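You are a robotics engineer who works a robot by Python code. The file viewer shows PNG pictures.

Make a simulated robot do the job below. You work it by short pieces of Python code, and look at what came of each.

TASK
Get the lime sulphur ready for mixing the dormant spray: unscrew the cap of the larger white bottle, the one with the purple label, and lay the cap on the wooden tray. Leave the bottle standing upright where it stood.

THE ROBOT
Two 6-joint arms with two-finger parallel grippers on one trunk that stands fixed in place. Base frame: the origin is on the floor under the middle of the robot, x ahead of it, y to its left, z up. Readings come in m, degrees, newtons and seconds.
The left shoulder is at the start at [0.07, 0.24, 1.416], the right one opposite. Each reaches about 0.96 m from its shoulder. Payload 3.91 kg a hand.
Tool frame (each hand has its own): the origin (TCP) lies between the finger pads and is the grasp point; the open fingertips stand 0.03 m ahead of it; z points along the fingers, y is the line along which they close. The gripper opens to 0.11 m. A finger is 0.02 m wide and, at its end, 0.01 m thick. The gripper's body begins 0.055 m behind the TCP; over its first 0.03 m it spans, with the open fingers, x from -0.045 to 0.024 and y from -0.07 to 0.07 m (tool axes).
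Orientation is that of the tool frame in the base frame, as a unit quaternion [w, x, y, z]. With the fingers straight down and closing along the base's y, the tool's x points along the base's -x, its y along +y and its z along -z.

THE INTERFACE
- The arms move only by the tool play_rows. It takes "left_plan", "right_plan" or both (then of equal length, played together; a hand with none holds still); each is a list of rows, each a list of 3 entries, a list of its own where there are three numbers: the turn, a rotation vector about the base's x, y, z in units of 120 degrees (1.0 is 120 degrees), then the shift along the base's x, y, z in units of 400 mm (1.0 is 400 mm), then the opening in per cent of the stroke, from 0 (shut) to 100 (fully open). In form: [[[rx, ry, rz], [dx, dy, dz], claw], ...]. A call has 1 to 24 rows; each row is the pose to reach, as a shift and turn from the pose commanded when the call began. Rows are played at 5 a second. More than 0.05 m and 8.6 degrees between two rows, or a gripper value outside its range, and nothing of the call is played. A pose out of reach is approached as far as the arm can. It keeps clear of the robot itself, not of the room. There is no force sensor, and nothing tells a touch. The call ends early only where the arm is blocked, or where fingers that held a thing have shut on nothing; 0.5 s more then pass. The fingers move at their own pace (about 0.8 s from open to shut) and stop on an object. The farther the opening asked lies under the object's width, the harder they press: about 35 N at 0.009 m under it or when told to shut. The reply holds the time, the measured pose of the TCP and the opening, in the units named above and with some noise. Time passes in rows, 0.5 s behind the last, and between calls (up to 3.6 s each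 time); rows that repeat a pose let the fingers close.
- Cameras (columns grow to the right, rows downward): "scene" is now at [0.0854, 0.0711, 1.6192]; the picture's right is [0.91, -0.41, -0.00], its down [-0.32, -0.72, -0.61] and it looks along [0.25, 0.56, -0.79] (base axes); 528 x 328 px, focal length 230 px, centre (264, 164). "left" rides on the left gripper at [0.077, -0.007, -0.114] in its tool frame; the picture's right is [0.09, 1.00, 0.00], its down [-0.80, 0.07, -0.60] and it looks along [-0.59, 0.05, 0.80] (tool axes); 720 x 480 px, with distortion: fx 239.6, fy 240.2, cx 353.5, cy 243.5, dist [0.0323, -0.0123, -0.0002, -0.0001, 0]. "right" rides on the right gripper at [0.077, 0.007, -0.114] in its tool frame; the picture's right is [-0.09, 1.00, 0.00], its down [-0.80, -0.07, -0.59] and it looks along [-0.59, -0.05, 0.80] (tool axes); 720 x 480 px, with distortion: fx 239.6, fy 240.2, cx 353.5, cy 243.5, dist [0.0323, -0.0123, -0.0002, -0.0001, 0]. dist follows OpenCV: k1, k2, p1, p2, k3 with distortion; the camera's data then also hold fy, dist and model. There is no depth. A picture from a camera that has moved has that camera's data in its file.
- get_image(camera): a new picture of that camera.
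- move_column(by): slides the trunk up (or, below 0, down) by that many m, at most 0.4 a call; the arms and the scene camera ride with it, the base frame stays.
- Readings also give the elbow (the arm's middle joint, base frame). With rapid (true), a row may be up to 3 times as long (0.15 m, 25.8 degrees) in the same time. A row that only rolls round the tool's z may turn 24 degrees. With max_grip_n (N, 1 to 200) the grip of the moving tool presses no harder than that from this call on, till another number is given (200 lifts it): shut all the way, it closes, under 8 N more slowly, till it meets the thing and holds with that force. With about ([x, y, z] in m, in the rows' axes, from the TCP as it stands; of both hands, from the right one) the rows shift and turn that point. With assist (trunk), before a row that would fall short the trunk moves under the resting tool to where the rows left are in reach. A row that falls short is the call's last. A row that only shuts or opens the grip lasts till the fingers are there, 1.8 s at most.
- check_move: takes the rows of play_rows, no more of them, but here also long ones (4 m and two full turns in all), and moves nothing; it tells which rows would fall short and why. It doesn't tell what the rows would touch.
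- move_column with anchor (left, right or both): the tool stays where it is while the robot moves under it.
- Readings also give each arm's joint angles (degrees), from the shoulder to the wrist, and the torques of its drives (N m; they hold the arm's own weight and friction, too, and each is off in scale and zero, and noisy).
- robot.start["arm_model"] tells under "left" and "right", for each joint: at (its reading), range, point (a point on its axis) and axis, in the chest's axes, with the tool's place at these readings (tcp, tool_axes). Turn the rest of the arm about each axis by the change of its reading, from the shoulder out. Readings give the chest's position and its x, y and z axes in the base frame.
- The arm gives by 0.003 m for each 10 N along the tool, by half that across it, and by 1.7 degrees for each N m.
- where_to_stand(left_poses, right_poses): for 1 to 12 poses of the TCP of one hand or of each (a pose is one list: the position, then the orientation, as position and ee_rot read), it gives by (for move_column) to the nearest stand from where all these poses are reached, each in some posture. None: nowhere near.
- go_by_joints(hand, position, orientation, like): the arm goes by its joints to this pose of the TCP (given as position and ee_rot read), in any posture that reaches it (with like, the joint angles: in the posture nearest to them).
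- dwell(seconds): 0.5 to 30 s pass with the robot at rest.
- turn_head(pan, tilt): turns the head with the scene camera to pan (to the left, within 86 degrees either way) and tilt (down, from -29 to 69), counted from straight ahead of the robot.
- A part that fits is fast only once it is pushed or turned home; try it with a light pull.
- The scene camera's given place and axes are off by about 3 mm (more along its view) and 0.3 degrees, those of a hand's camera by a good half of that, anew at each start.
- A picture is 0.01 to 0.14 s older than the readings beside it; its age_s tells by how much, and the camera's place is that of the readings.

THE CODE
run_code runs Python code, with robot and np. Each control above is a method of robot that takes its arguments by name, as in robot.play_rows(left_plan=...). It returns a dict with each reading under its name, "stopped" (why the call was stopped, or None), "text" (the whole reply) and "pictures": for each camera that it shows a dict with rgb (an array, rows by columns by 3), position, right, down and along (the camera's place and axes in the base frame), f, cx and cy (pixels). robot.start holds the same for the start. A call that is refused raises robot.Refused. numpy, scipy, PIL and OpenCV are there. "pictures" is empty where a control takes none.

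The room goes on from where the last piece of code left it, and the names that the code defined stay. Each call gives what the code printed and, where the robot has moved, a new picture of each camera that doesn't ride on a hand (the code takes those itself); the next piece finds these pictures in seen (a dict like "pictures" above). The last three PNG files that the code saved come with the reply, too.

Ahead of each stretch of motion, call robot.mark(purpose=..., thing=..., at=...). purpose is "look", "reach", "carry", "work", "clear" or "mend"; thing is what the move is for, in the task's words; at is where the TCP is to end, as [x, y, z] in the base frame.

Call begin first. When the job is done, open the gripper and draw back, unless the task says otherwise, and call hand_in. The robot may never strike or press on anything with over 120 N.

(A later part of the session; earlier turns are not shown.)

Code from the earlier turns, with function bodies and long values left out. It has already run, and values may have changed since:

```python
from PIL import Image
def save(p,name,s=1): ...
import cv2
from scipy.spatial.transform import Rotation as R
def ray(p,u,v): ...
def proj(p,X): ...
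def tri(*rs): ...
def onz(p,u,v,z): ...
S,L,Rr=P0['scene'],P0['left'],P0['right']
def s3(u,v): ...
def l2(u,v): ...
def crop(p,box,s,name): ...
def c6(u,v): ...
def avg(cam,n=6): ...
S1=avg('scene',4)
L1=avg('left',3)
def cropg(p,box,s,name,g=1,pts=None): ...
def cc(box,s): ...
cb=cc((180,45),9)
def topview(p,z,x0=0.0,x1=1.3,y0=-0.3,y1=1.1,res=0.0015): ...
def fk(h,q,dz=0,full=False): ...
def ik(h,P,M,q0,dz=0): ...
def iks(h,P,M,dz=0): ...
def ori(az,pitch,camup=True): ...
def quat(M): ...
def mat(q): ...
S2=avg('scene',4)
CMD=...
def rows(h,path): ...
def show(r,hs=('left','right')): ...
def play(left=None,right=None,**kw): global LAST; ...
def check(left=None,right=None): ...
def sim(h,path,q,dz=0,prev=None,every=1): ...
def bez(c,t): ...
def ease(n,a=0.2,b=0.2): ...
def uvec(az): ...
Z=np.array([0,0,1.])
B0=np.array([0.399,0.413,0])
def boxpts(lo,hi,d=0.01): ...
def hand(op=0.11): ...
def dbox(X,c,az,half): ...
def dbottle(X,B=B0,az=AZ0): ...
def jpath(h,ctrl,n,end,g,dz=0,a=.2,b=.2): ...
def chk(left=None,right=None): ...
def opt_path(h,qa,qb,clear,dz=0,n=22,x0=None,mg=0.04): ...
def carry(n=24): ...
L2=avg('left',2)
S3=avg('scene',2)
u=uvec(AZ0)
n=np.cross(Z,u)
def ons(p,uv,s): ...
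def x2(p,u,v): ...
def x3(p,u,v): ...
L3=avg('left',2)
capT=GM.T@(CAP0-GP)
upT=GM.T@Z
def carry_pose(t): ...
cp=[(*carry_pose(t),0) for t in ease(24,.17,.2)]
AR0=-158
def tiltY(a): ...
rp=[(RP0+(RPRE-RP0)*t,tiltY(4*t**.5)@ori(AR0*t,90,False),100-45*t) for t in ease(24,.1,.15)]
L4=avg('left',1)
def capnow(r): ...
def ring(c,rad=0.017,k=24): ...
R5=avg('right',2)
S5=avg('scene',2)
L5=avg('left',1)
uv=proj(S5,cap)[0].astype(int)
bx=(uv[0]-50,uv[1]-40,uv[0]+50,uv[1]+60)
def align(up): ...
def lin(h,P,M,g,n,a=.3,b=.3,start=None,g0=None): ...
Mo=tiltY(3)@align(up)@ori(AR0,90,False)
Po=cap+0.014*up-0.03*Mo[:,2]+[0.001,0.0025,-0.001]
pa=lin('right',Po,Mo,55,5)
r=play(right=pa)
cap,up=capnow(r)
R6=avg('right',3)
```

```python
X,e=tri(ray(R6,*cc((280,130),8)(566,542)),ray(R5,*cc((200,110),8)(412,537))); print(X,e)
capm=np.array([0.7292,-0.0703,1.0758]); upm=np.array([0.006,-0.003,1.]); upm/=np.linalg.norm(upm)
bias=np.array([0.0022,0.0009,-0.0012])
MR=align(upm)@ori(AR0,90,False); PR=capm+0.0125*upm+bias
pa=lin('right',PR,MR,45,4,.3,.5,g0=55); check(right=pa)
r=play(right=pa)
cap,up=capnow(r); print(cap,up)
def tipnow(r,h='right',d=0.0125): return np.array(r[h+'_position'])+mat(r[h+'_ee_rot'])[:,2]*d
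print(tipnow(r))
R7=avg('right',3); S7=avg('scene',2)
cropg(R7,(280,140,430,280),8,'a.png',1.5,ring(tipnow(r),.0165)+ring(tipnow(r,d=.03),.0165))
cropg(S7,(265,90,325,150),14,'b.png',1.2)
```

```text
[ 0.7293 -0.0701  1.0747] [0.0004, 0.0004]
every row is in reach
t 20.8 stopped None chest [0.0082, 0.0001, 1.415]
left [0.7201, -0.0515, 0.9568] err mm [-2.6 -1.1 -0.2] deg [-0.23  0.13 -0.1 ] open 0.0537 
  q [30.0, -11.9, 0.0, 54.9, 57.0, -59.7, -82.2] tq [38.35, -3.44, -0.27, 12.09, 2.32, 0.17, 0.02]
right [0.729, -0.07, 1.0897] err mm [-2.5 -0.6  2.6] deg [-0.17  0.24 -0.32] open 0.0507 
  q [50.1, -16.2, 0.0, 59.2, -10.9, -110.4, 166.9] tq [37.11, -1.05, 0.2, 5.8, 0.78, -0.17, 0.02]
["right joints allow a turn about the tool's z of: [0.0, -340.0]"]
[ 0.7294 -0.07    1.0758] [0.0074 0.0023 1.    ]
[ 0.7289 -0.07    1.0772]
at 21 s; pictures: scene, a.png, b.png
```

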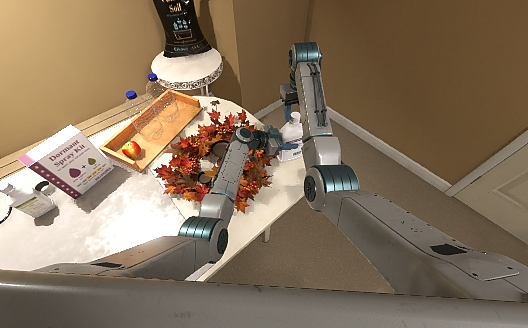

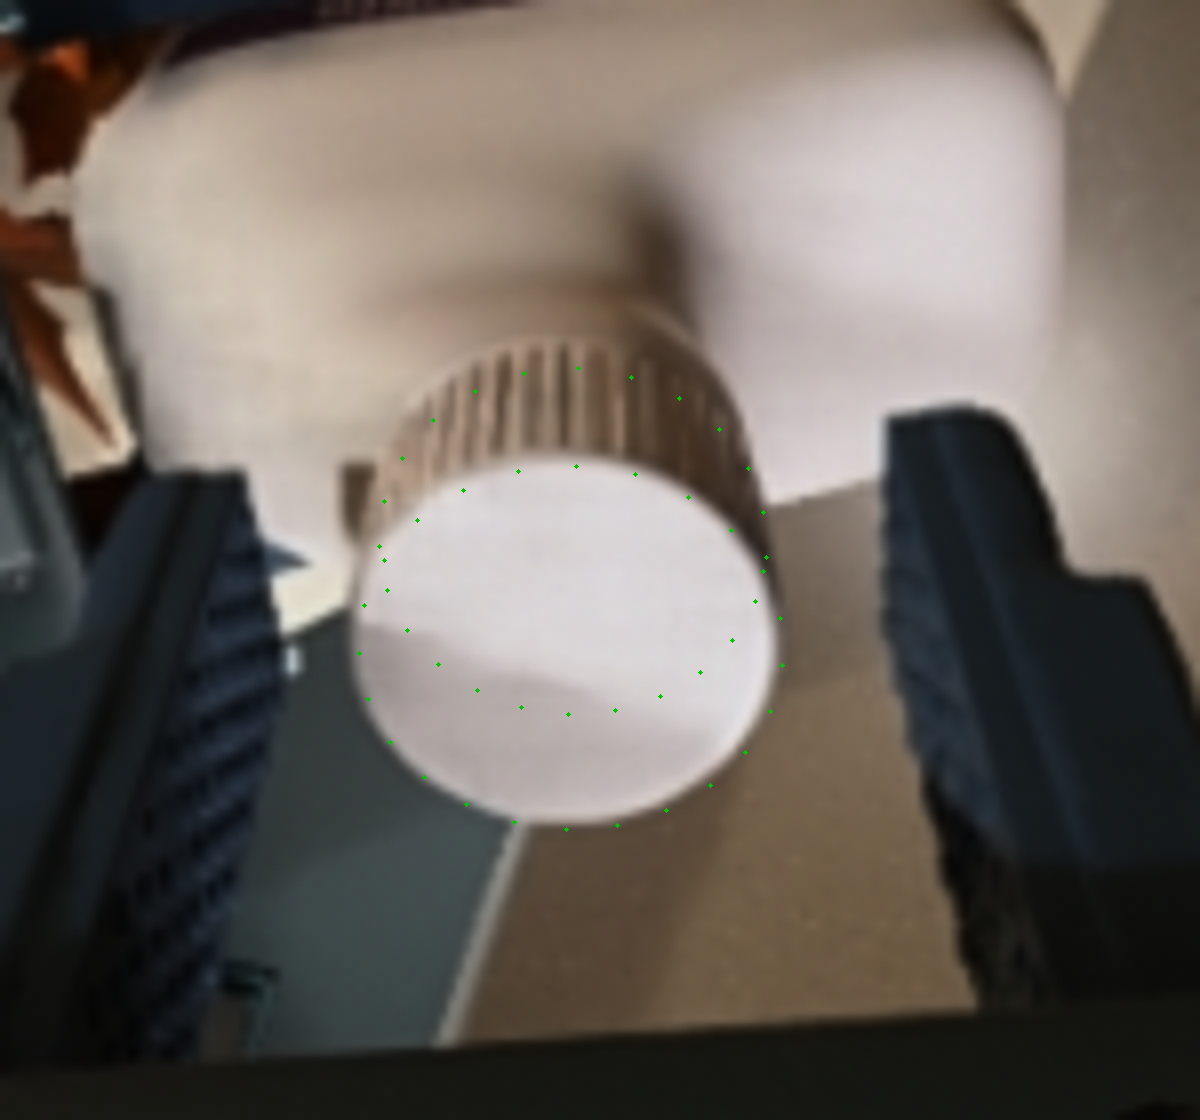

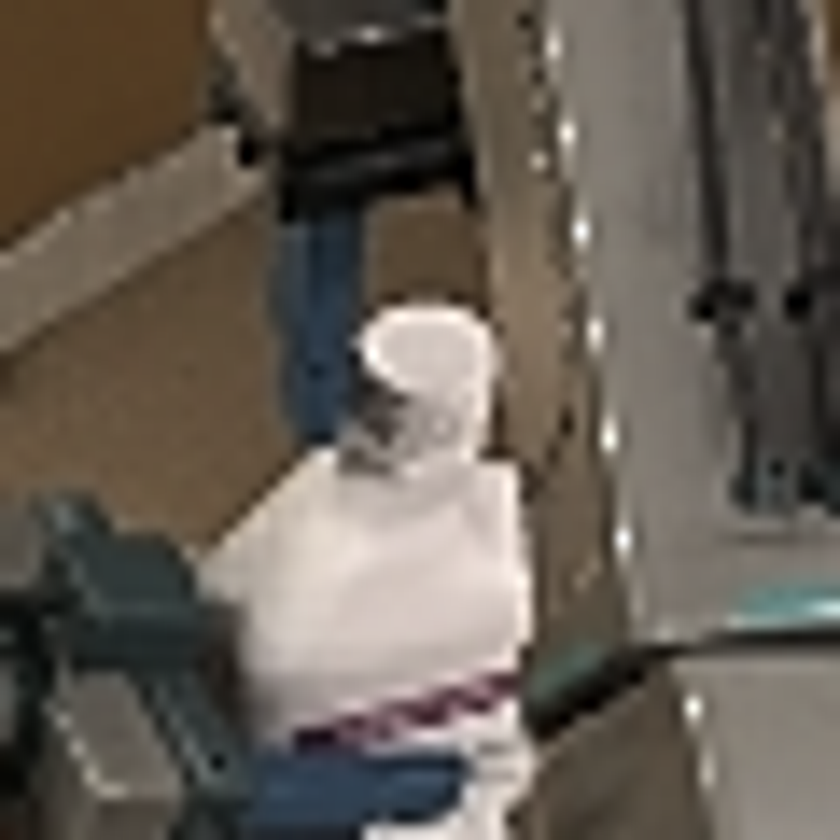

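```python
PR=PR-0.0012*Z
robot.mark(purpose="work",thing="unscrew the cap of the larger white bottle",at=PR.tolist())
r=play(right=[(PR,MR,42),(PR,MR,0)])
R8=avg('right',2)
def screw(a,g=0,pitch=0.0035): return (PR+upm*pitch*a/360,align(upm)@ori(AR0+a,90,False),g)
r=play(right=[screw(a) for a in (4,11,21,34,49,66,83,100)])
R9=avg('right',2); L9=avg('left',1); S9=avg('scene',2)
def side(ps,box,s,name,g=1.3):
    ims=[cv2.resize((np.clip(p['rgb'][box[1]:box[3],box[0]:box[2]]/255,0,1)**g*255).astype(np.uint8),None,fx=s,fy=s,interpolation=cv2.INTER_CUBIC) for p in ps]
    Image.fromarray(np.hstack(ims)).save(name)
side([R8,R9],(290,150,410,270),6,'a.png'); side([L5,L9],(250,0,480,280),2,'b.png'); side([S7,S9],(255,80,325,170),8,'c.png')
```

```text
t 21.9 stopped None chest [0.0084, -0.0, 1.415]
left [0.7193, -0.0508, 0.9564] err mm [-3.4 -0.4 -0.6] deg [-0.18  0.21 -0.14] open 0.0538 
  q [30.0, -11.9, 0.0, 54.9, 57.0, -59.7, -82.2] tq [39.93, -3.36, -0.27, 12.12, 2.31, 0.21, 0.07]
right [0.73, -0.0702, 1.0884] err mm [-1.5 -0.8  2.5] deg [ 0.03  0.4  -0.21] open 0.0325 
  q [50.2, -16.0, 0.0, 58.9, -10.6, -110.3, 167.0] tq [36.16, -1.07, -0.07, 6.06, 0.58, -0.16, -0.05]
["right joints allow a turn about the tool's z of: [0.0, -340.0]"]
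t 24.1 stopped None chest [0.0083, -0.0, 1.415]
left [0.7196, -0.0508, 0.9559] err mm [-3.1 -0.4 -1.1] deg [-0.11  0.2   0.27] open 0.0537 
  q [30.1, -11.9, 0.0, 54.8, 57.0, -59.6, -82.1] tq [39.86, -4.08, -0.29, 13.38, 2.55, -0.2, 0.04]
right [0.7289, -0.0698, 1.0881] err mm [-2.6 -0.4  1.2] deg [-0.04  0.37 -0.15] open 0.0325 
  q [50.0, -16.1, 0.0, 59.4, -10.5, -110.4, 66.9] tq [33.68, -0.65, 0.6, 5.77, 0.58, 0.39, -0.15]
["right joints allow a turn about the tool's z of: [100.0, -240.0]"]
at 24 s; pictures: scene, a.png, b.png, c.png
```

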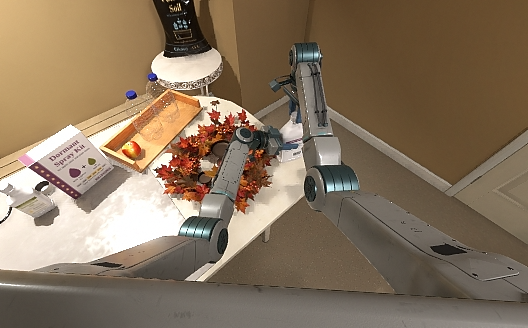

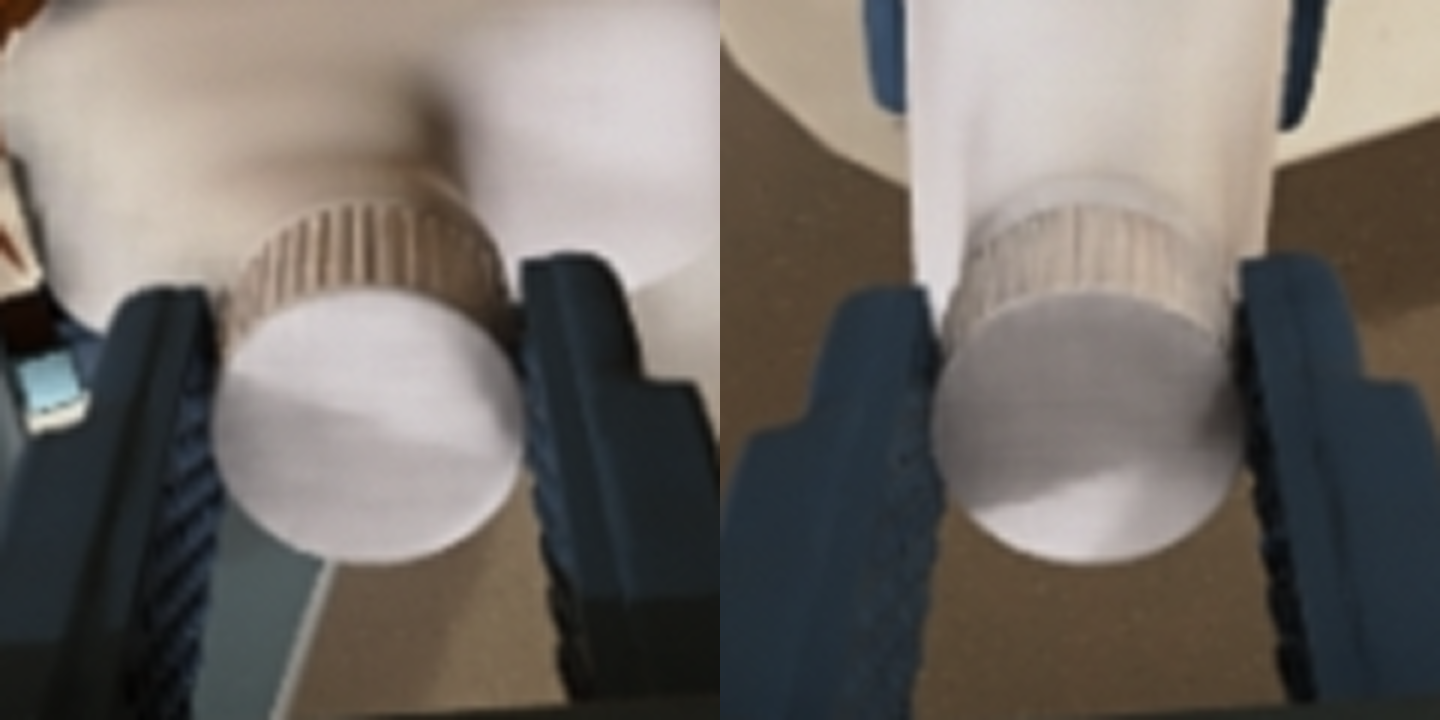

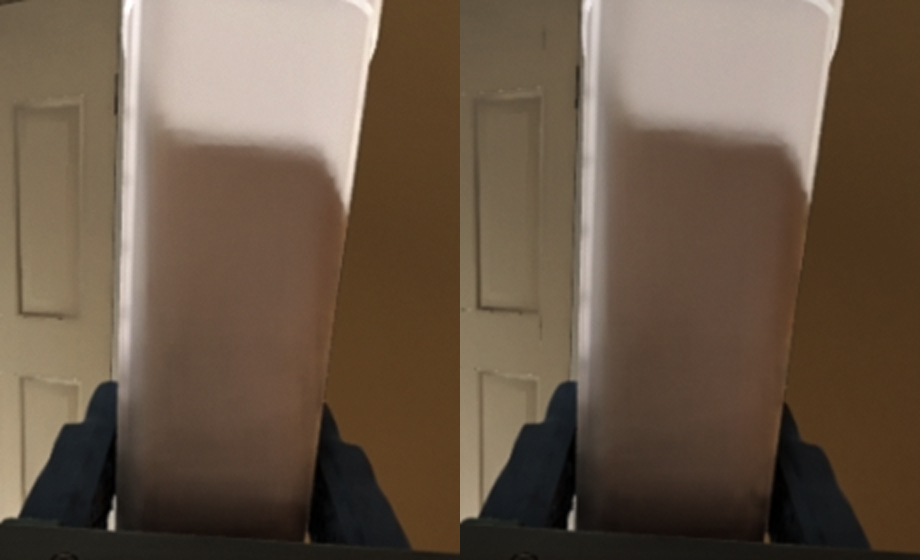

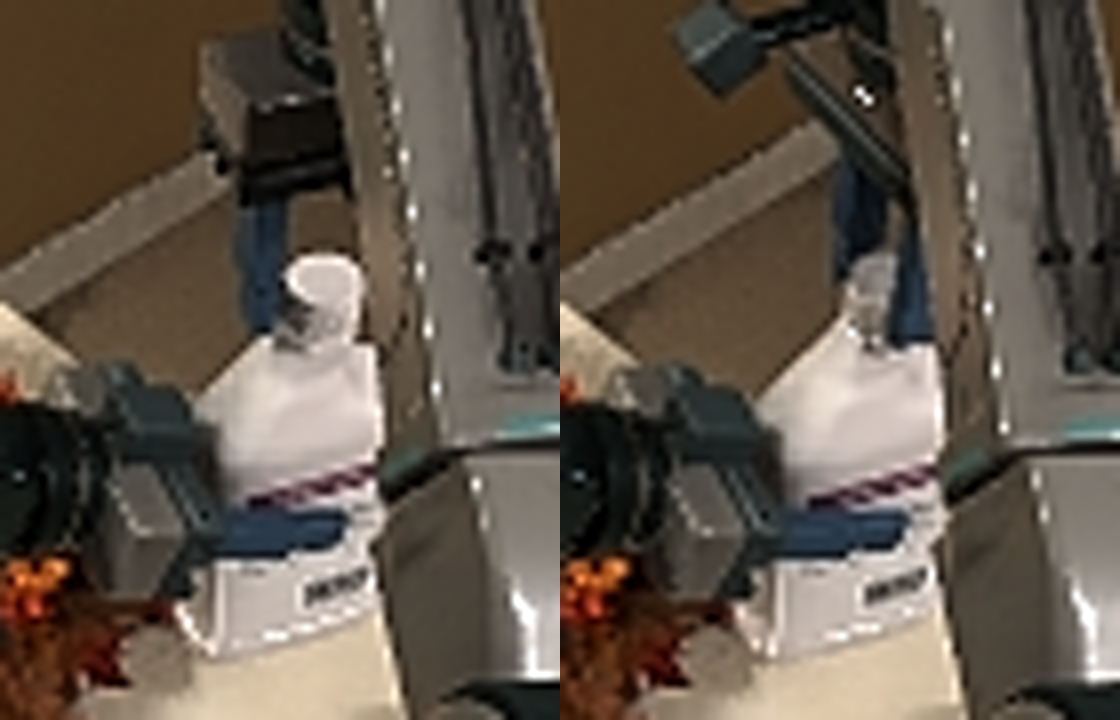

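```python
r=play(right=[screw(100+234*t,pitch=0.0045) for t in ease(13,.12,.15)])
R10=avg('right',2); L10=avg('left',1); S10=avg('scene',2)
print(capnow(r),tipnow(r))
side([R8,R10],(290,150,410,270),6,'a.png'); side([S7,S10],(255,80,325,170),8,'c.png')
```

```text
t 27.2 stopped None chest [0.0083, 0.0001, 1.415]
left [0.7193, -0.0508, 0.9565] err mm [-3.4 -0.4 -0.5] deg [-0.15  0.03  0.17] open 0.0537 
  q [30.0, -11.9, 0.0, 54.9, 57.0, -59.6, -82.3] tq [39.06, -3.74, -0.05, 13.04, 2.41, 0.11, 0.08]
right [0.7308, -0.071, 1.0923] err mm [-0.7 -1.5  2.2] deg [-0.15  0.23 -0.24] open 0.0325 
  q [50.3, -16.1, 0.0, 59.3, -10.8, -110.7, -167.1] tq [34.97, -1.72, 0.06, 6.7, 0.67, 0.07, -0.21]
["right joints allow a turn about the tool's z of: [340.0, 0.0]"]
(array([ 0.7285, -0.0695,  1.0755]), array([0.0057, 0.0008, 1.    ])) [ 0.7307 -0.071   1.0798]
at 27 s; pictures: scene, a.png, c.png
```

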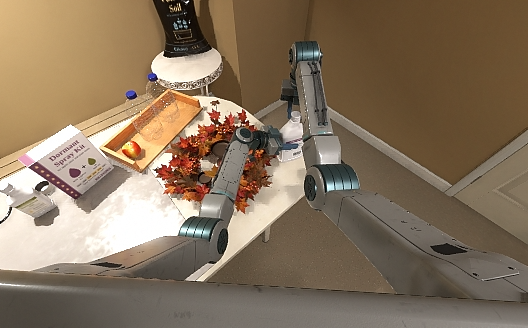

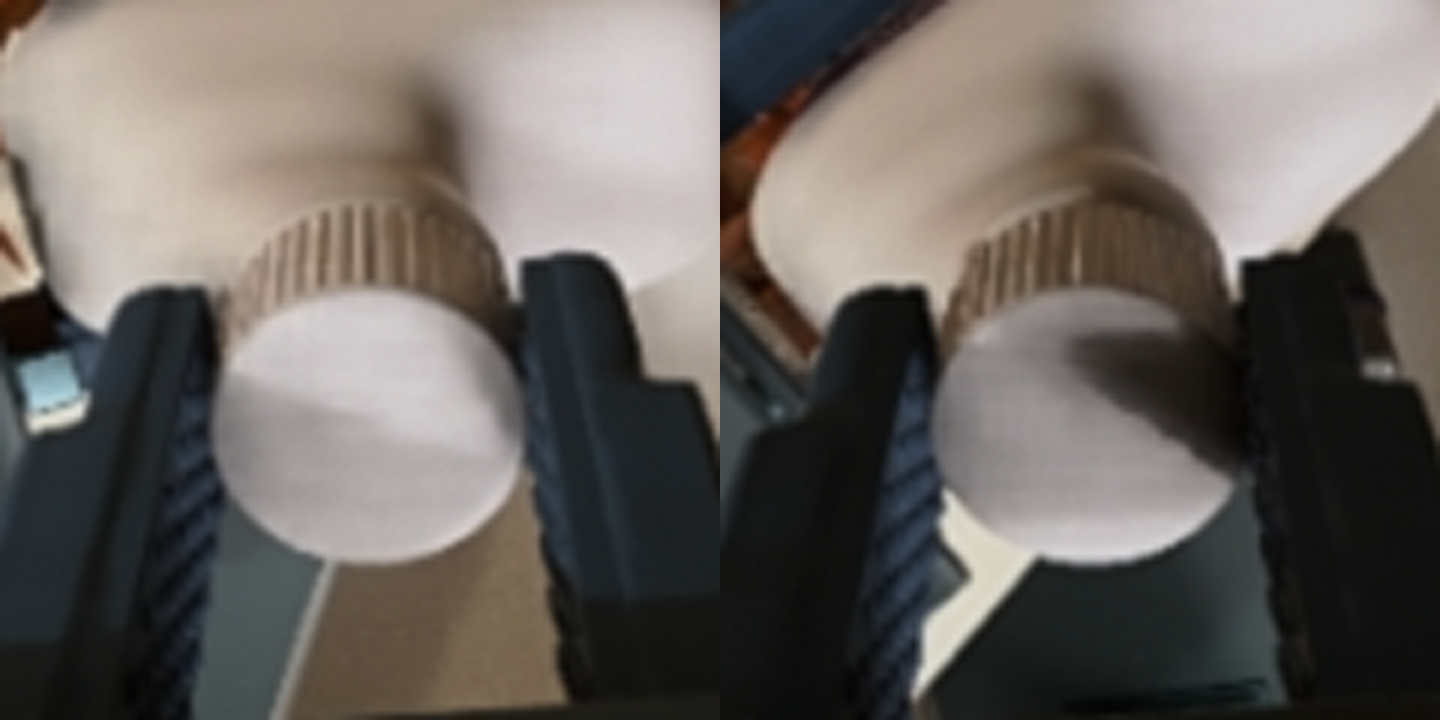

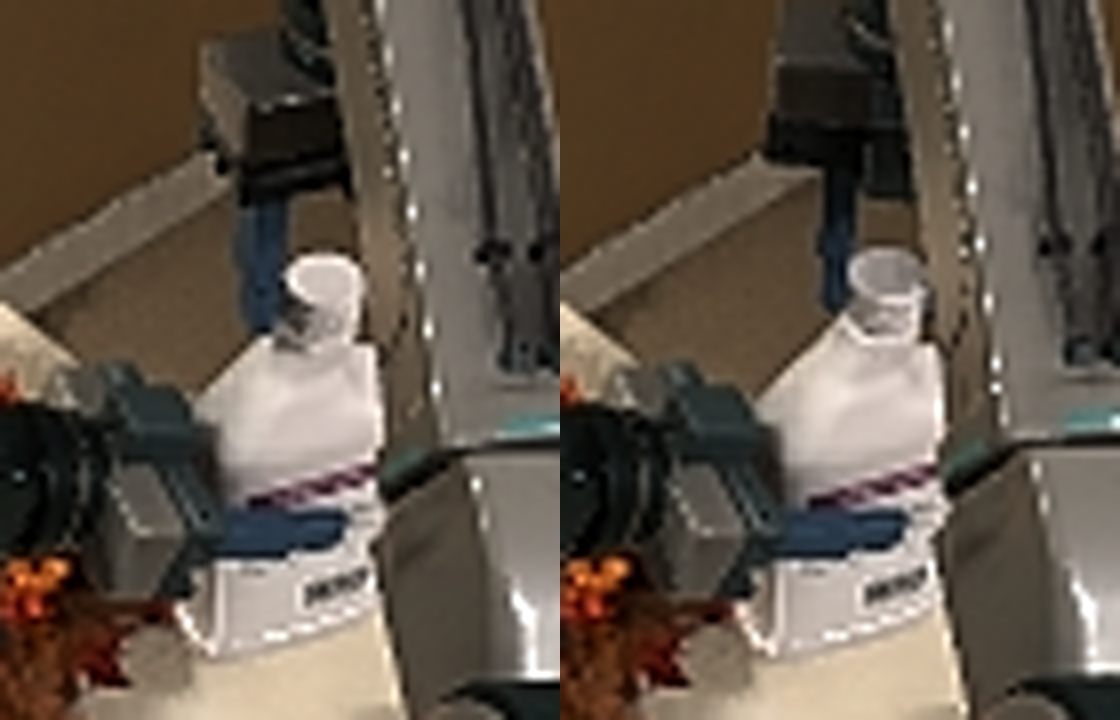

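```python
Pe,Me=CMD['right']; 
r=play(right=[(Pe+0.0025*upm,Me,0),(Pe+0.005*upm,Me,0)])
R11=avg('right',2); S11=avg('scene',2)
print(capnow(r),tipnow(r))
side([R10,R11],(290,150,410,270),6,'a.png'); side([S10,S11],(255,80,325,170),8,'c.png')
```

```text
t 27.9 stopped None chest [0.0082, 0.0001, 1.415]
left [0.7204, -0.0515, 0.9582] err mm [-2.3 -1.1  1.2] deg [-0.45 -0.15  0.16] open 0.0537 
  q [30.0, -11.9, 0.0, 55.2, 57.3, -59.7, -82.3] tq [34.07, -2.82, -0.25, 10.01, 1.32, 0.11, 0.06]
right [0.7311, -0.0692, 1.0948] err mm [-0.4  0.3 -0.3] deg [-0.27  0.12 -0.24] open 0.0325 
  q [50.3, -16.3, 0.0, 59.6, -11.1, -110.9, -167.1] tq [39.74, -3.02, 0.16, 7.58, 0.95, -0.44, -0.22]
["right joints allow a turn about the tool's z of: [340.0, 0.0]"]
(array([ 0.7292, -0.0695,  1.0773]), array([0.0026, 0.0061, 1.    ])) [ 0.731  -0.0692  1.0823]
at 28 s; pictures: scene, a.png, c.png
```

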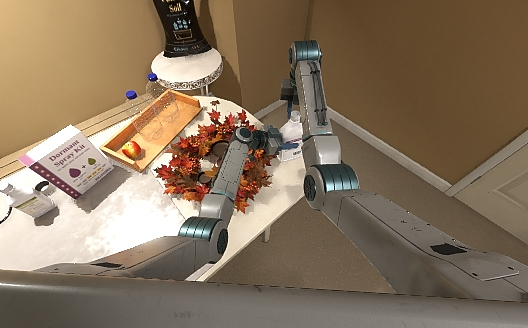

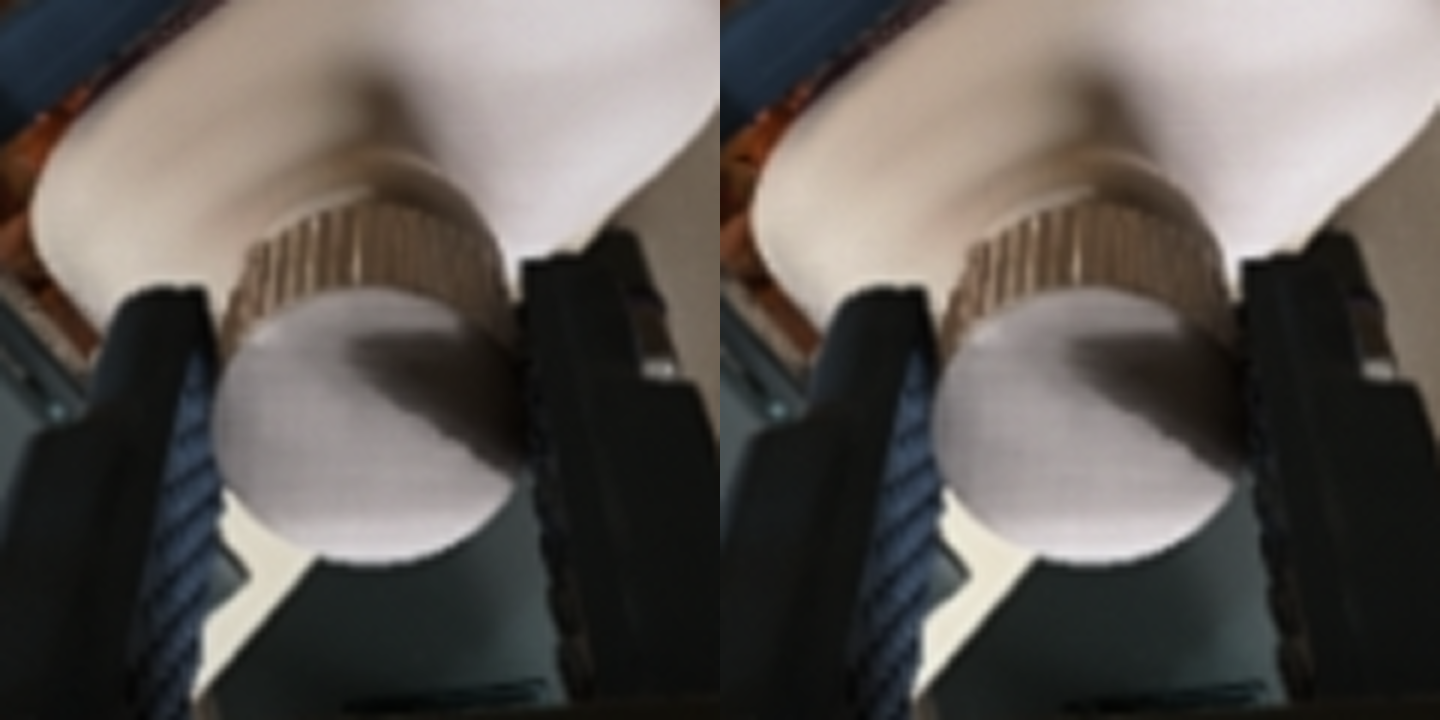

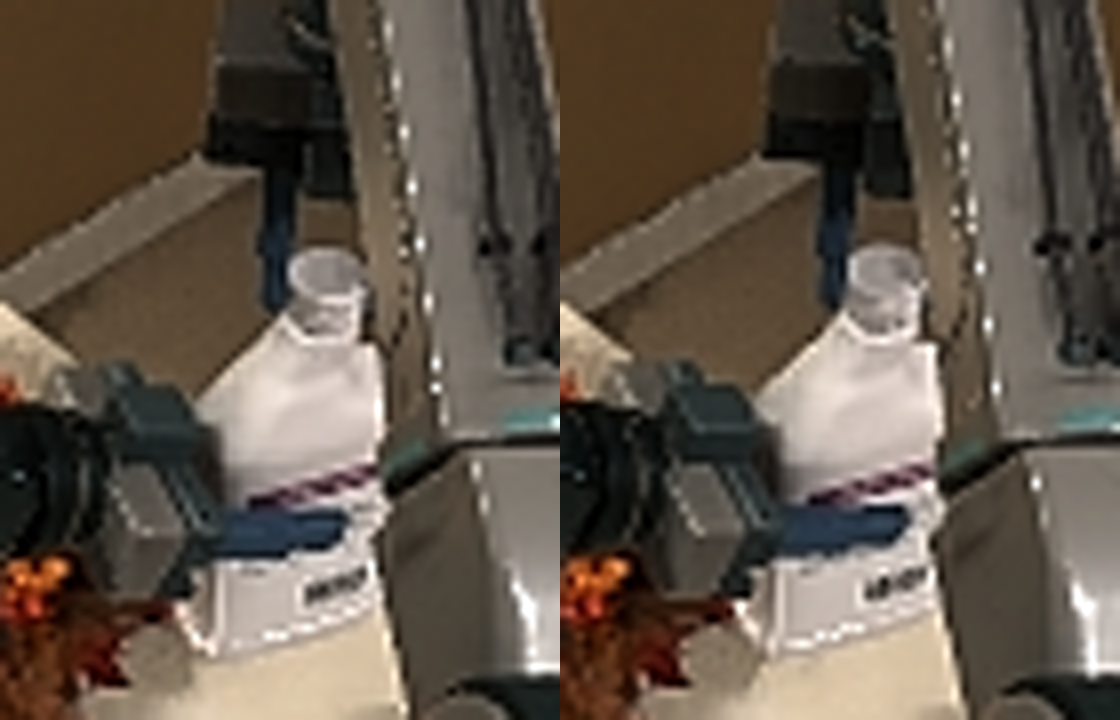

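```python
back=[(Pe,Me,0),(Pe,Me,47)]+[(Pe,screw(334*(1-t))[1],47) for t in ease(17,.12,.15)]
r=play(right=back)
print(capnow(r),tipnow(r))
R12=avg('right',2)
side([R7,R12],(290,150,410,270),6,'a.png')
```

```text
t 32.7 stopped None chest [0.0083, 0.0001, 1.415]
left [0.721, -0.0519, 0.9563] err mm [-1.7 -1.5 -0.7] deg [-0.17  0.16  0.08] open 0.0537 
  q [30.0, -11.9, 0.0, 54.9, 57.0, -59.7, -82.2] tq [38.67, -3.62, -0.5, 12.5, 2.3, 0.08, 0.04]
right [0.7291, -0.0688, 1.0918] err mm [-2.4  0.7  1.7] deg [-0.21  0.47 -0.21] open 0.0517 
  q [50.3, -16.2, 0.0, 59.2, -10.8, -110.7, 167.0] tq [35.41, -1.2, 0.11, 6.03, 0.87, -0.05, -0.11]
["right joints allow a turn about the tool's z of: [0.0, -340.0]"]
(array([ 0.7304, -0.0705,  1.0753]), array([0.008 , 0.0012, 1.    ])) [ 0.7289 -0.0688  1.0793]
at 33 s; pictures: scene, a.png
```

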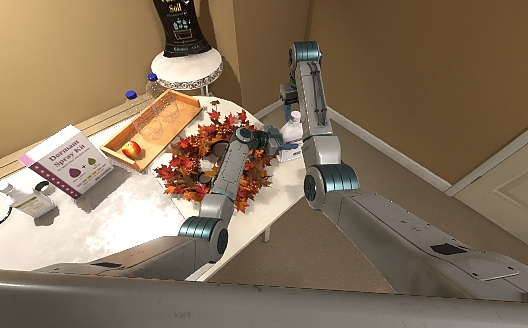

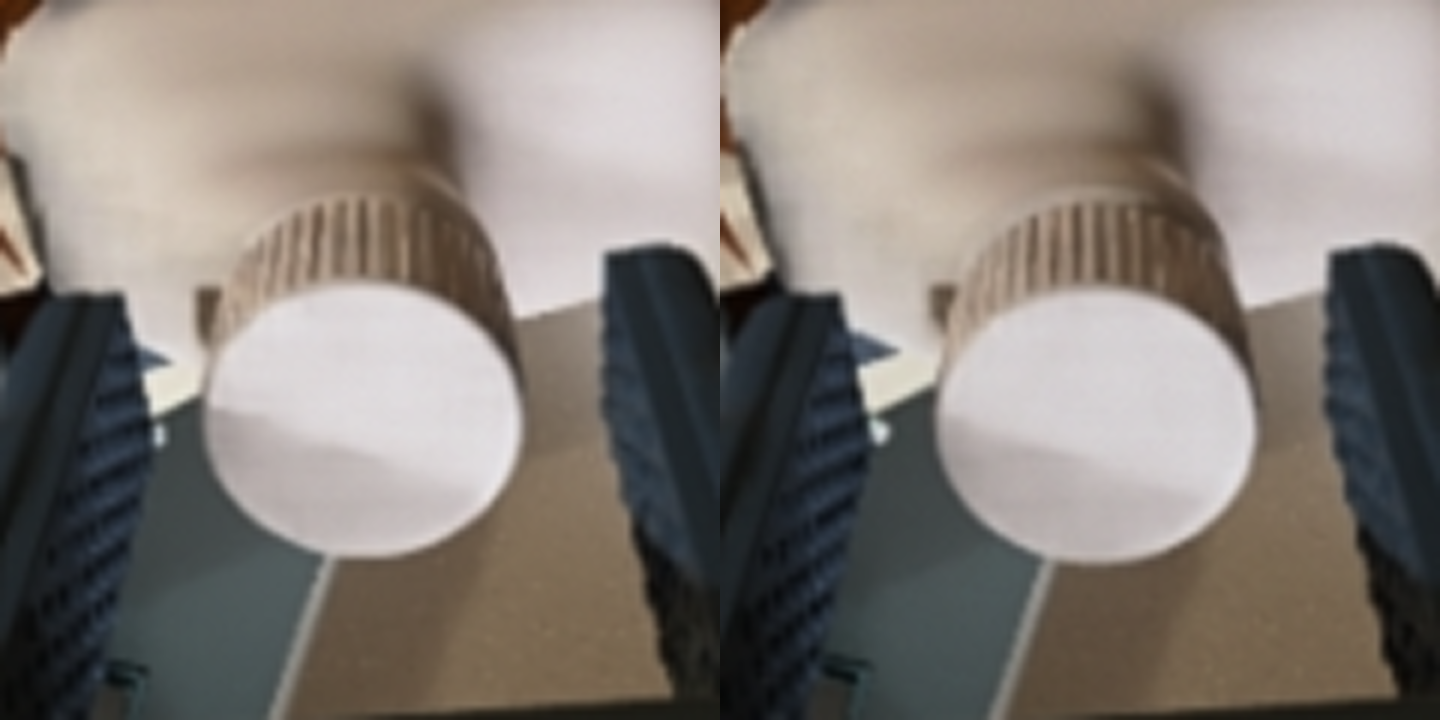

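```python
def screw2(a): return (Pe+upm*(0.0043*a/360+0.0045*min(1,a/170)),screw(a)[1],0)
r=play(right=[(Pe,MR,0)]+[screw2(180*t) for t in ease(10,.15,.15)])
print(capnow(r),tipnow(r))
R13=avg('right',2); S13=avg('scene',2)
side([R12,R13],(290,150,410,270),6,'a.png'); side([S10,S13],(255,80,325,170),8,'c.png')
```

```text
t 35.9 stopped None chest [0.0083, -0.0, 1.415]
left [0.7213, -0.0517, 0.9564] err mm [-1.4 -1.3 -0.6] deg [-0.17  0.46  0.09] open 0.0537 
  q [30.1, -11.9, 0.0, 54.9, 57.0, -59.8, -81.9] tq [37.66, -3.8, -0.58, 12.14, 2.34, -0.1, -0.12]
right [0.7307, -0.0705, 1.098] err mm [-0.8 -1.   1.3] deg [ 0.01 -0.08  0.01] open 0.0327 
  q [50.3, -16.2, 0.0, 60.3, -10.9, -111.4, -13.4] tq [36.77, -1.7, 0.21, 7.17, 0.62, 0.18, -0.17]
["right joints allow a turn about the tool's z of: [180.0, -160.0]"]
(array([ 0.7314, -0.0703,  1.0753]), array([0.0133, 0.0012, 0.9999])) [ 0.7306 -0.0705  1.0855]
at 36 s; pictures: scene, a.png, c.png
```

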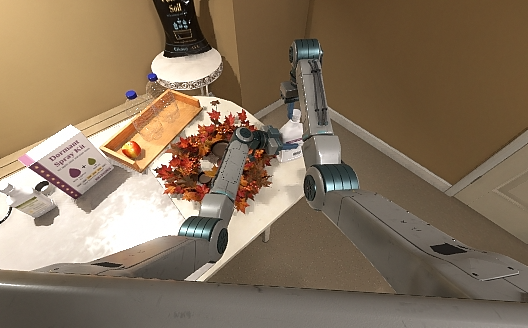

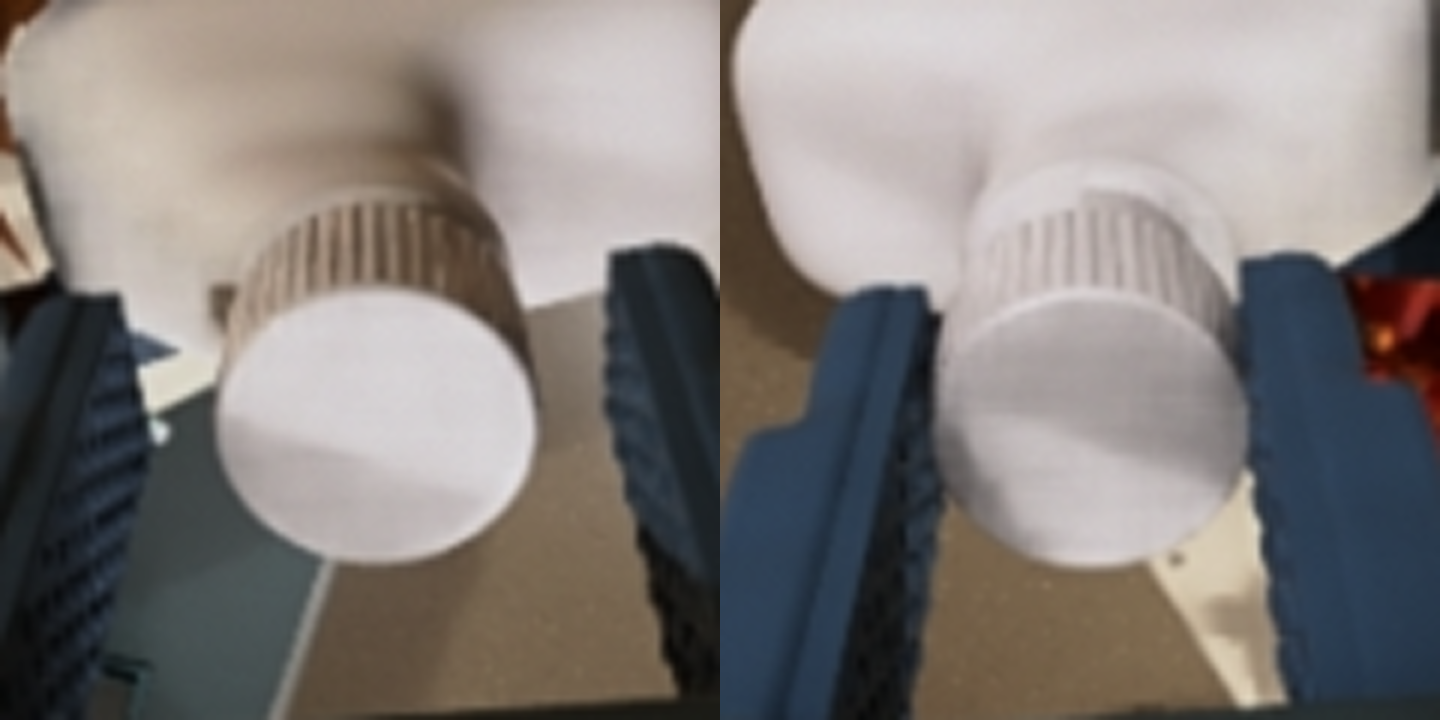

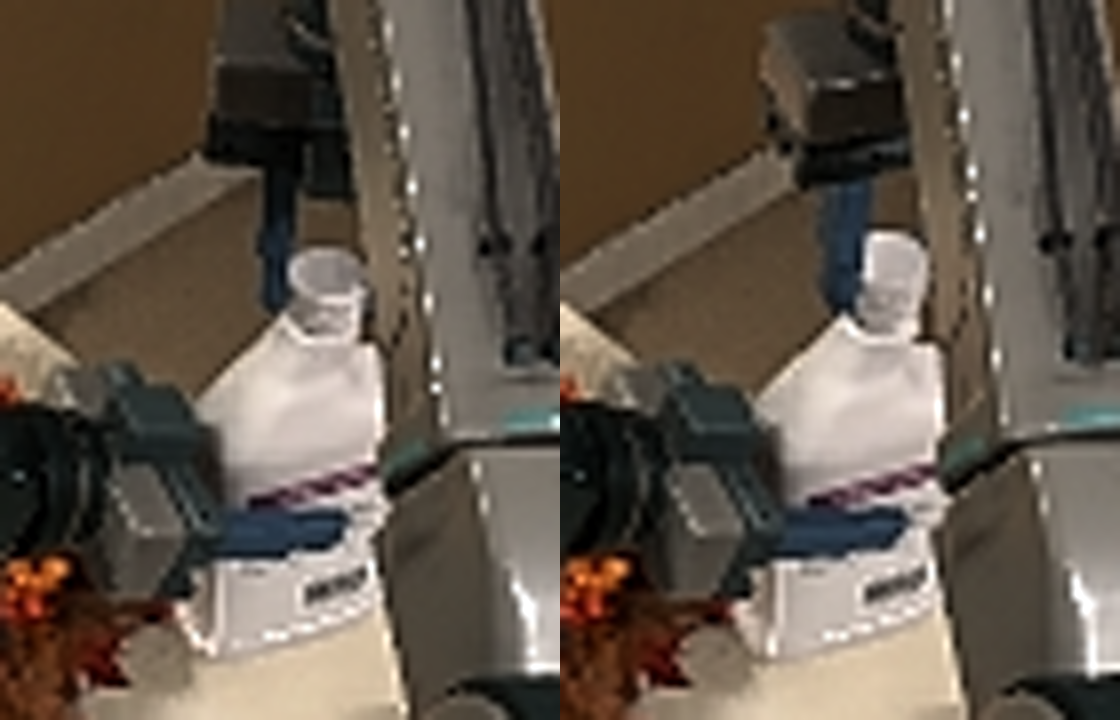

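```python
ims=[topview(p,0.763,x0=0.6,x1=1.0,y0=0.42,y1=0.8,res=0.0008) for p in (S,S1,L1)]
Image.fromarray(np.hstack(ims)).save('a.png')
print('tray front edge z:')
for uv in [(520,287),(700,290),(520,222),(700,226)]:
    o,d=ray(L2,*cc((250,100),10)(*uv))
    for z in (0.763,):
        a,b=onz(S1,*cb(340,838),z),onz(S1,*cb(985,480),z); nn=np.cross(Z,b-a); print(o+d*((a-o)@nn/(d@nn)),a,b)
def circ(c,ax,rad,k=30):
    ax=ax/np.linalg.norm(ax); a=np.cross(ax,Z); a/=np.linalg.norm(a); b=np.cross(ax,a)
    return [c+rad*(a*np.cos(t)+b*np.sin(t)) for t in np.linspace(0,6.283,k)]
E=np.array([0.3876,-0.2454,1.1567])
cropg(S2,(320,30,440,240),5,'b.png',1,circ(E+[0,.05,0],np.array([0,1.,0]),.045)+circ(E-[0,.05,0],np.array([0,1.,0]),.045))
pts=fk('left',robot.start['left_joint angles'],0,True)[2]; print(np.array(pts))
ax=np.array([0.0121,-0.1171,-0.993])
cropg(S,(110,0,350,130),6,'c.png',1,[pts[3]+(pts[5]-pts[3])*t for t in np.linspace(0,1,20)]+circ(pts[3]-.05*ax,ax,.045)+circ((pts[3]+pts[5])/2,pts[5]-pts[3],.045)+circ(.75*pts[3]+.25*pts[5],pts[5]-pts[3],.045))
for e in (2,6,10,15,20,25,30):
    p=fk('left',[60,0,0,e,0,0,0],0,True)[2]; d=p[5]-p[1]; print(e,np.linalg.norm(d).round(4),(np.cross(p[3]-p[1],d)/np.linalg.norm(d))[1].round(3))
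```

```text
tray front edge z:
[0.7327 0.5641 0.7621] [0.6733 0.5897 0.763 ] [1.1088 0.4022 0.763 ]
[0.6898 0.5826 0.7626] [0.6733 0.5897 0.763 ] [1.1088 0.4022 0.763 ]
[0.733  0.564  0.7489] [0.6733 0.5897 0.763 ] [1.1088 0.4022 0.763 ]
[0.6903 0.5824 0.75  ] [0.6733 0.5897 0.763 ] [1.1088 0.4022 0.763 ]
[[0.0699 0.1658 1.4156]
 [0.0699 0.24   1.4156]
 [0.0701 0.3622 1.4011]
 [0.0903 0.6471 1.3672]
 [0.2049 0.6245 1.371 ]
 [0.4333 0.537  1.3834]
 [0.4334 0.537  1.3284]]
2 0.7706 0.013
6 0.7711 -0.0
10 0.7706 -0.013
15 0.7687 -0.03
20 0.7653 -0.047
25 0.7605 -0.063
30 0.7543 -0.08
at 36 s; pictures: a.png, b.png, c.png
```

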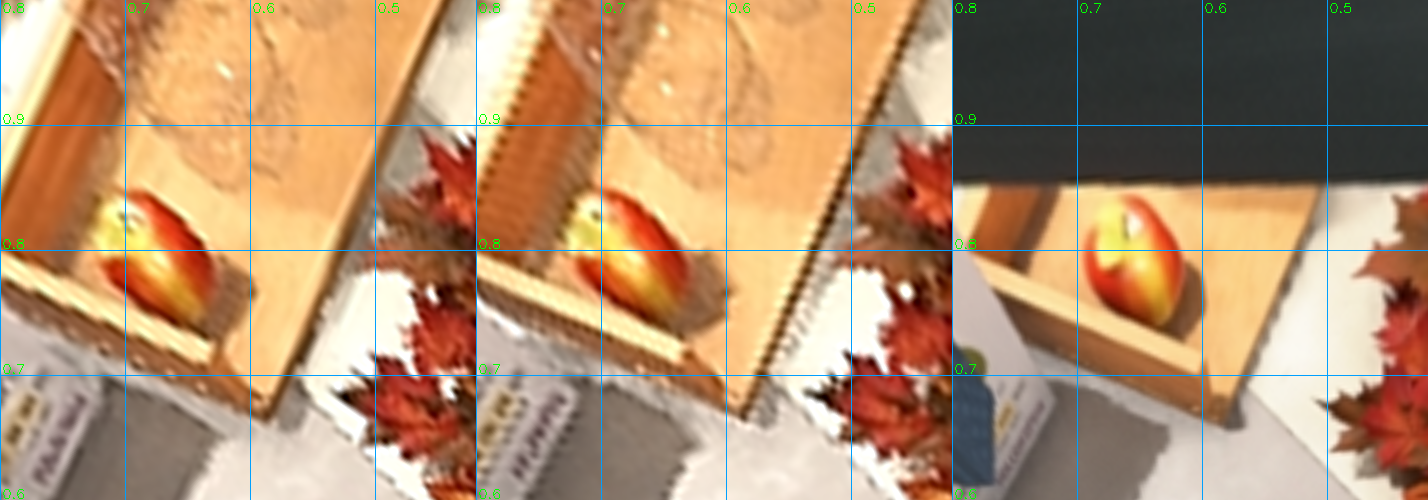

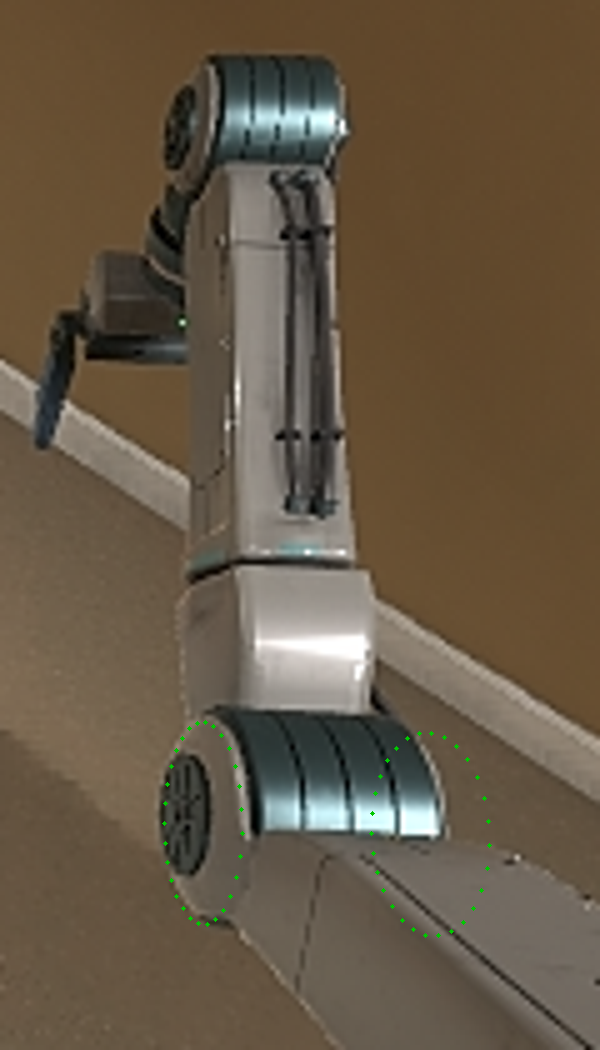

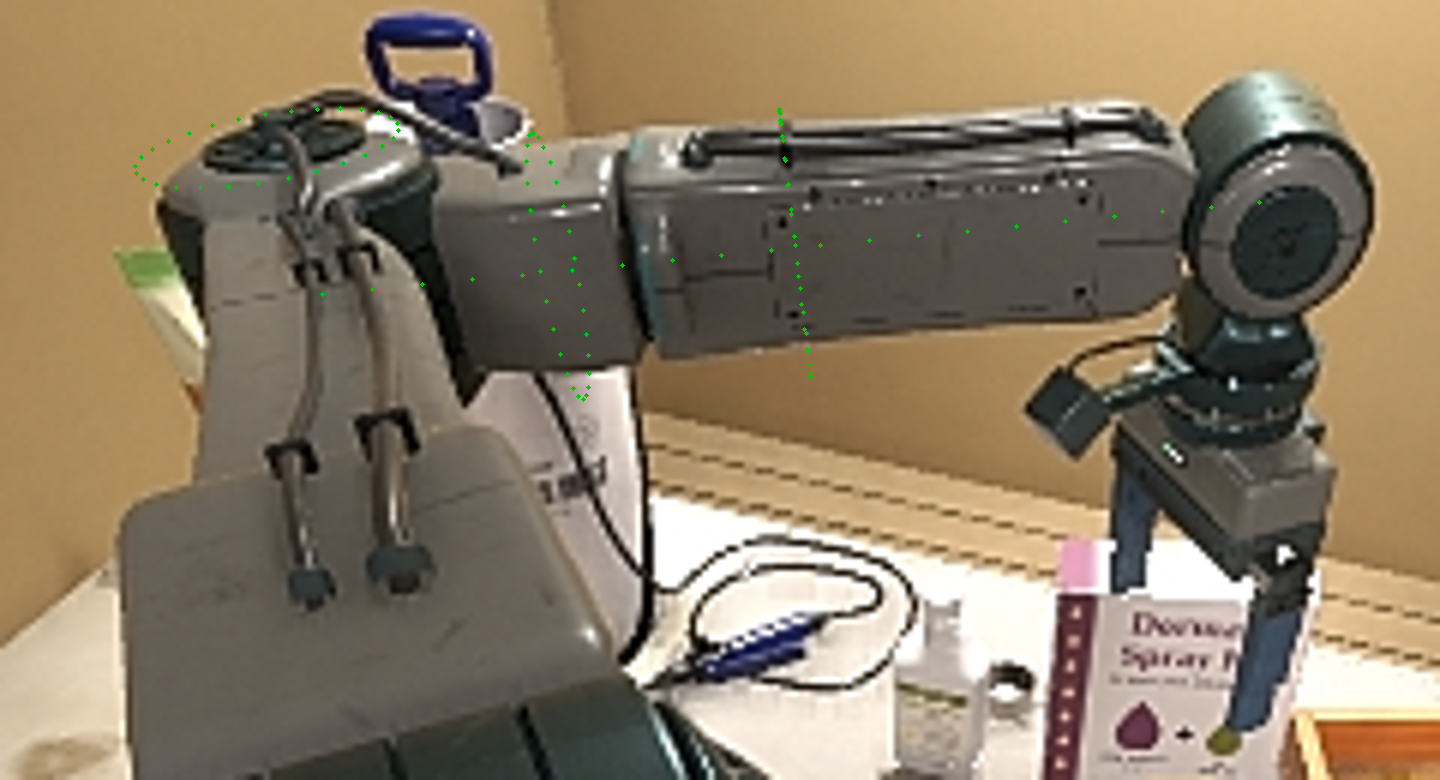

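```python
T0=np.array([0.667,0.582,0]); TA=uvec(-22.7); TD=np.cross(Z,TA); APP=np.array([0.761,0.646,0.797]); PET=np.array([0.897,0.605,0])
def hand2(op):
    o=op/2; f=np.vstack([boxpts([-.01,o,0],[.01,o+.01,.03]),boxpts([-.011,o,-.055],[.011,o+.018,.005])])
    return np.vstack([f,f*[1,-1,1],boxpts([-.026,-.07,-.115],[.026,.07,-.055]),boxpts([-.045,-.022,-.1],[-.026,.022,-.055]),boxpts([.055,-.03,-.145],[.103,.02,-.095]),boxpts([-.036,-.036,-.23],[.036,.036,-.115],.018)])
H2=hand2(0.046)
# wreath points near the tray, from two views
print('leaves',tri(x2(L2,597,218),x2(L,672,434)),tri(x2(L2,597,265),x2(L,672,434)),tri(x2(L2,602,289),x2(L,672,434)),tri(x2(L2,602,289),x2(L3,586,315),x3(S3,462,509)))
def dwreath(X):
    rr=np.linalg.norm(X[:,:2]-[0.76,0.26],axis=1); a=np.maximum(rr-0.255,0); b=np.maximum(X[:,2]-np.interp(rr,[0.15,0.255],[0.87,0.83]),0); return np.hypot(a,b).min()
def dscene(X):
    return dict(app=np.linalg.norm(X-APP,axis=1).min()-0.037,pet=np.hypot(np.maximum(np.linalg.norm(X[:,:2]-PET[:2],axis=1)-0.05,0),np.maximum(X[:,2]-1.02,0)).min(),wall=dbox(X,T0+0.008*TA+0.11*TD+0.783*Z,-22.7,[.009,.105,.033]),wr=dwreath(X))
BP=np.array([B0+a*u+b*n+z*Z for a,b,z in [(0.015*np.cos(t),0.015*np.sin(t),0.98) for t in np.arange(0,6.28,.78)]+[(a,b,0.91) for a in(-.055,.055) for b in(-.025,.025)]])
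def dseg(X,a,b):
    t=np.clip((X-a)@(b-a)/((b-a)@(b-a)),0,1); return np.linalg.norm(X-a-np.outer(t,b-a),axis=1).min()
def darm(pts): return min(dseg(BP,pts[1],pts[3])-0.055,dseg(BP,pts[3],pts[5])-0.045)
def spot_pose(al,de,az,pi,cu,h=0.0):
    m=ori(az,pi,cu); c=T0+al*TA+de*TD+(0.7625+0.013+h)*Z
    return c-0.022*m[:,2],m
res=[]
for cu in (True,False):
  for pi in (50,60,70,80):
    for az in (0,15,30,45,60,75):
      for al in (0.07,0.085,0.10,0.115,0.13):
        p,m=spot_pose(al,0.034,az,pi,cu); d=dscene(H2@m.T+p)
        if min(d.values())<0.012: continue
        w=p-0.19*m[:,2]; hd=np.linalg.norm(w[:2]-[0.072,0.24])
        if hd>0.76: continue
        dz=w[2]+np.sqrt(0.765**2-hd**2)-1.4156
        q,e=ik('left',p,m,[50,25,0,20,30,-50,150 if cu else 0],dz)
        res.append((round(darm(fk('left',q,dz,True)[2]),3),cu,pi,az,al,round(dz,3),{k:round(float(v),3) for k,v in d.items()},q,e))
res.sort(key=lambda x:-x[0])
for cu in (True,False):
    for x in [x for x in res if x[1]==cu][:14]: print(*x)
```

```text
leaves (array([0.6844, 0.5176, 0.7424]), [0.008, 0.008]) (array([0.6646, 0.5139, 0.7847]), [0.0013, 0.0013]) (array([0.6526, 0.5138, 0.8064]), [0.0002, 0.0002]) (array([0.6559, 0.5129, 0.8045]), [0.0032, 0.0035, 0.0063])
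0.049 True 80 60 0.085 -0.223 {'app': 0.014, 'pet': 0.037, 'wall': 0.025, 'wr': 0.014} [ 68.4  30.5   0.    2.   30.3 -61.8 172. ] 0.6232
0.03 True 80 75 0.085 -0.247 {'app': 0.02, 'pet': 0.024, 'wall': 0.026, 'wr': 0.014} [ 68.3  32.4   0.    2.   38.5 -60.1 172. ] 0.8562
0.012 True 80 75 0.1 -0.296 {'app': 0.021, 'pet': 0.015, 'wall': 0.038, 'wr': 0.013} [ 73.4  32.1   0.    2.   33.1 -64.9 172. ] 0.8948
0.009 False 80 60 0.085 -0.223 {'app': 0.014, 'pet': 0.037, 'wall': 0.025, 'wr': 0.017} [ 63.6  24.    0.   17.9   4.3 -75.7  38.2] 0.0
-0.002 False 80 75 0.085 -0.247 {'app': 0.02, 'pet': 0.024, 'wall': 0.026, 'wr': 0.02} [ 65.7  23.7   0.   17.9   1.5 -79.5  53.5] 0.0
-0.02 False 80 75 0.1 -0.296 {'app': 0.021, 'pet': 0.015, 'wall': 0.038, 'wr': 0.018} [ 69.9  23.2   0.   17.9  -0.2 -83.2  53.5] 0.0
-0.029 False 80 60 0.115 -0.318 {'app': 0.013, 'pet': 0.025, 'wall': 0.039, 'wr': 0.015} [ 71.8  23.1   0.   17.8   0.8 -83.1  38.4] 0.0
at 36 s; pictures: none, as the robot has not moved
```

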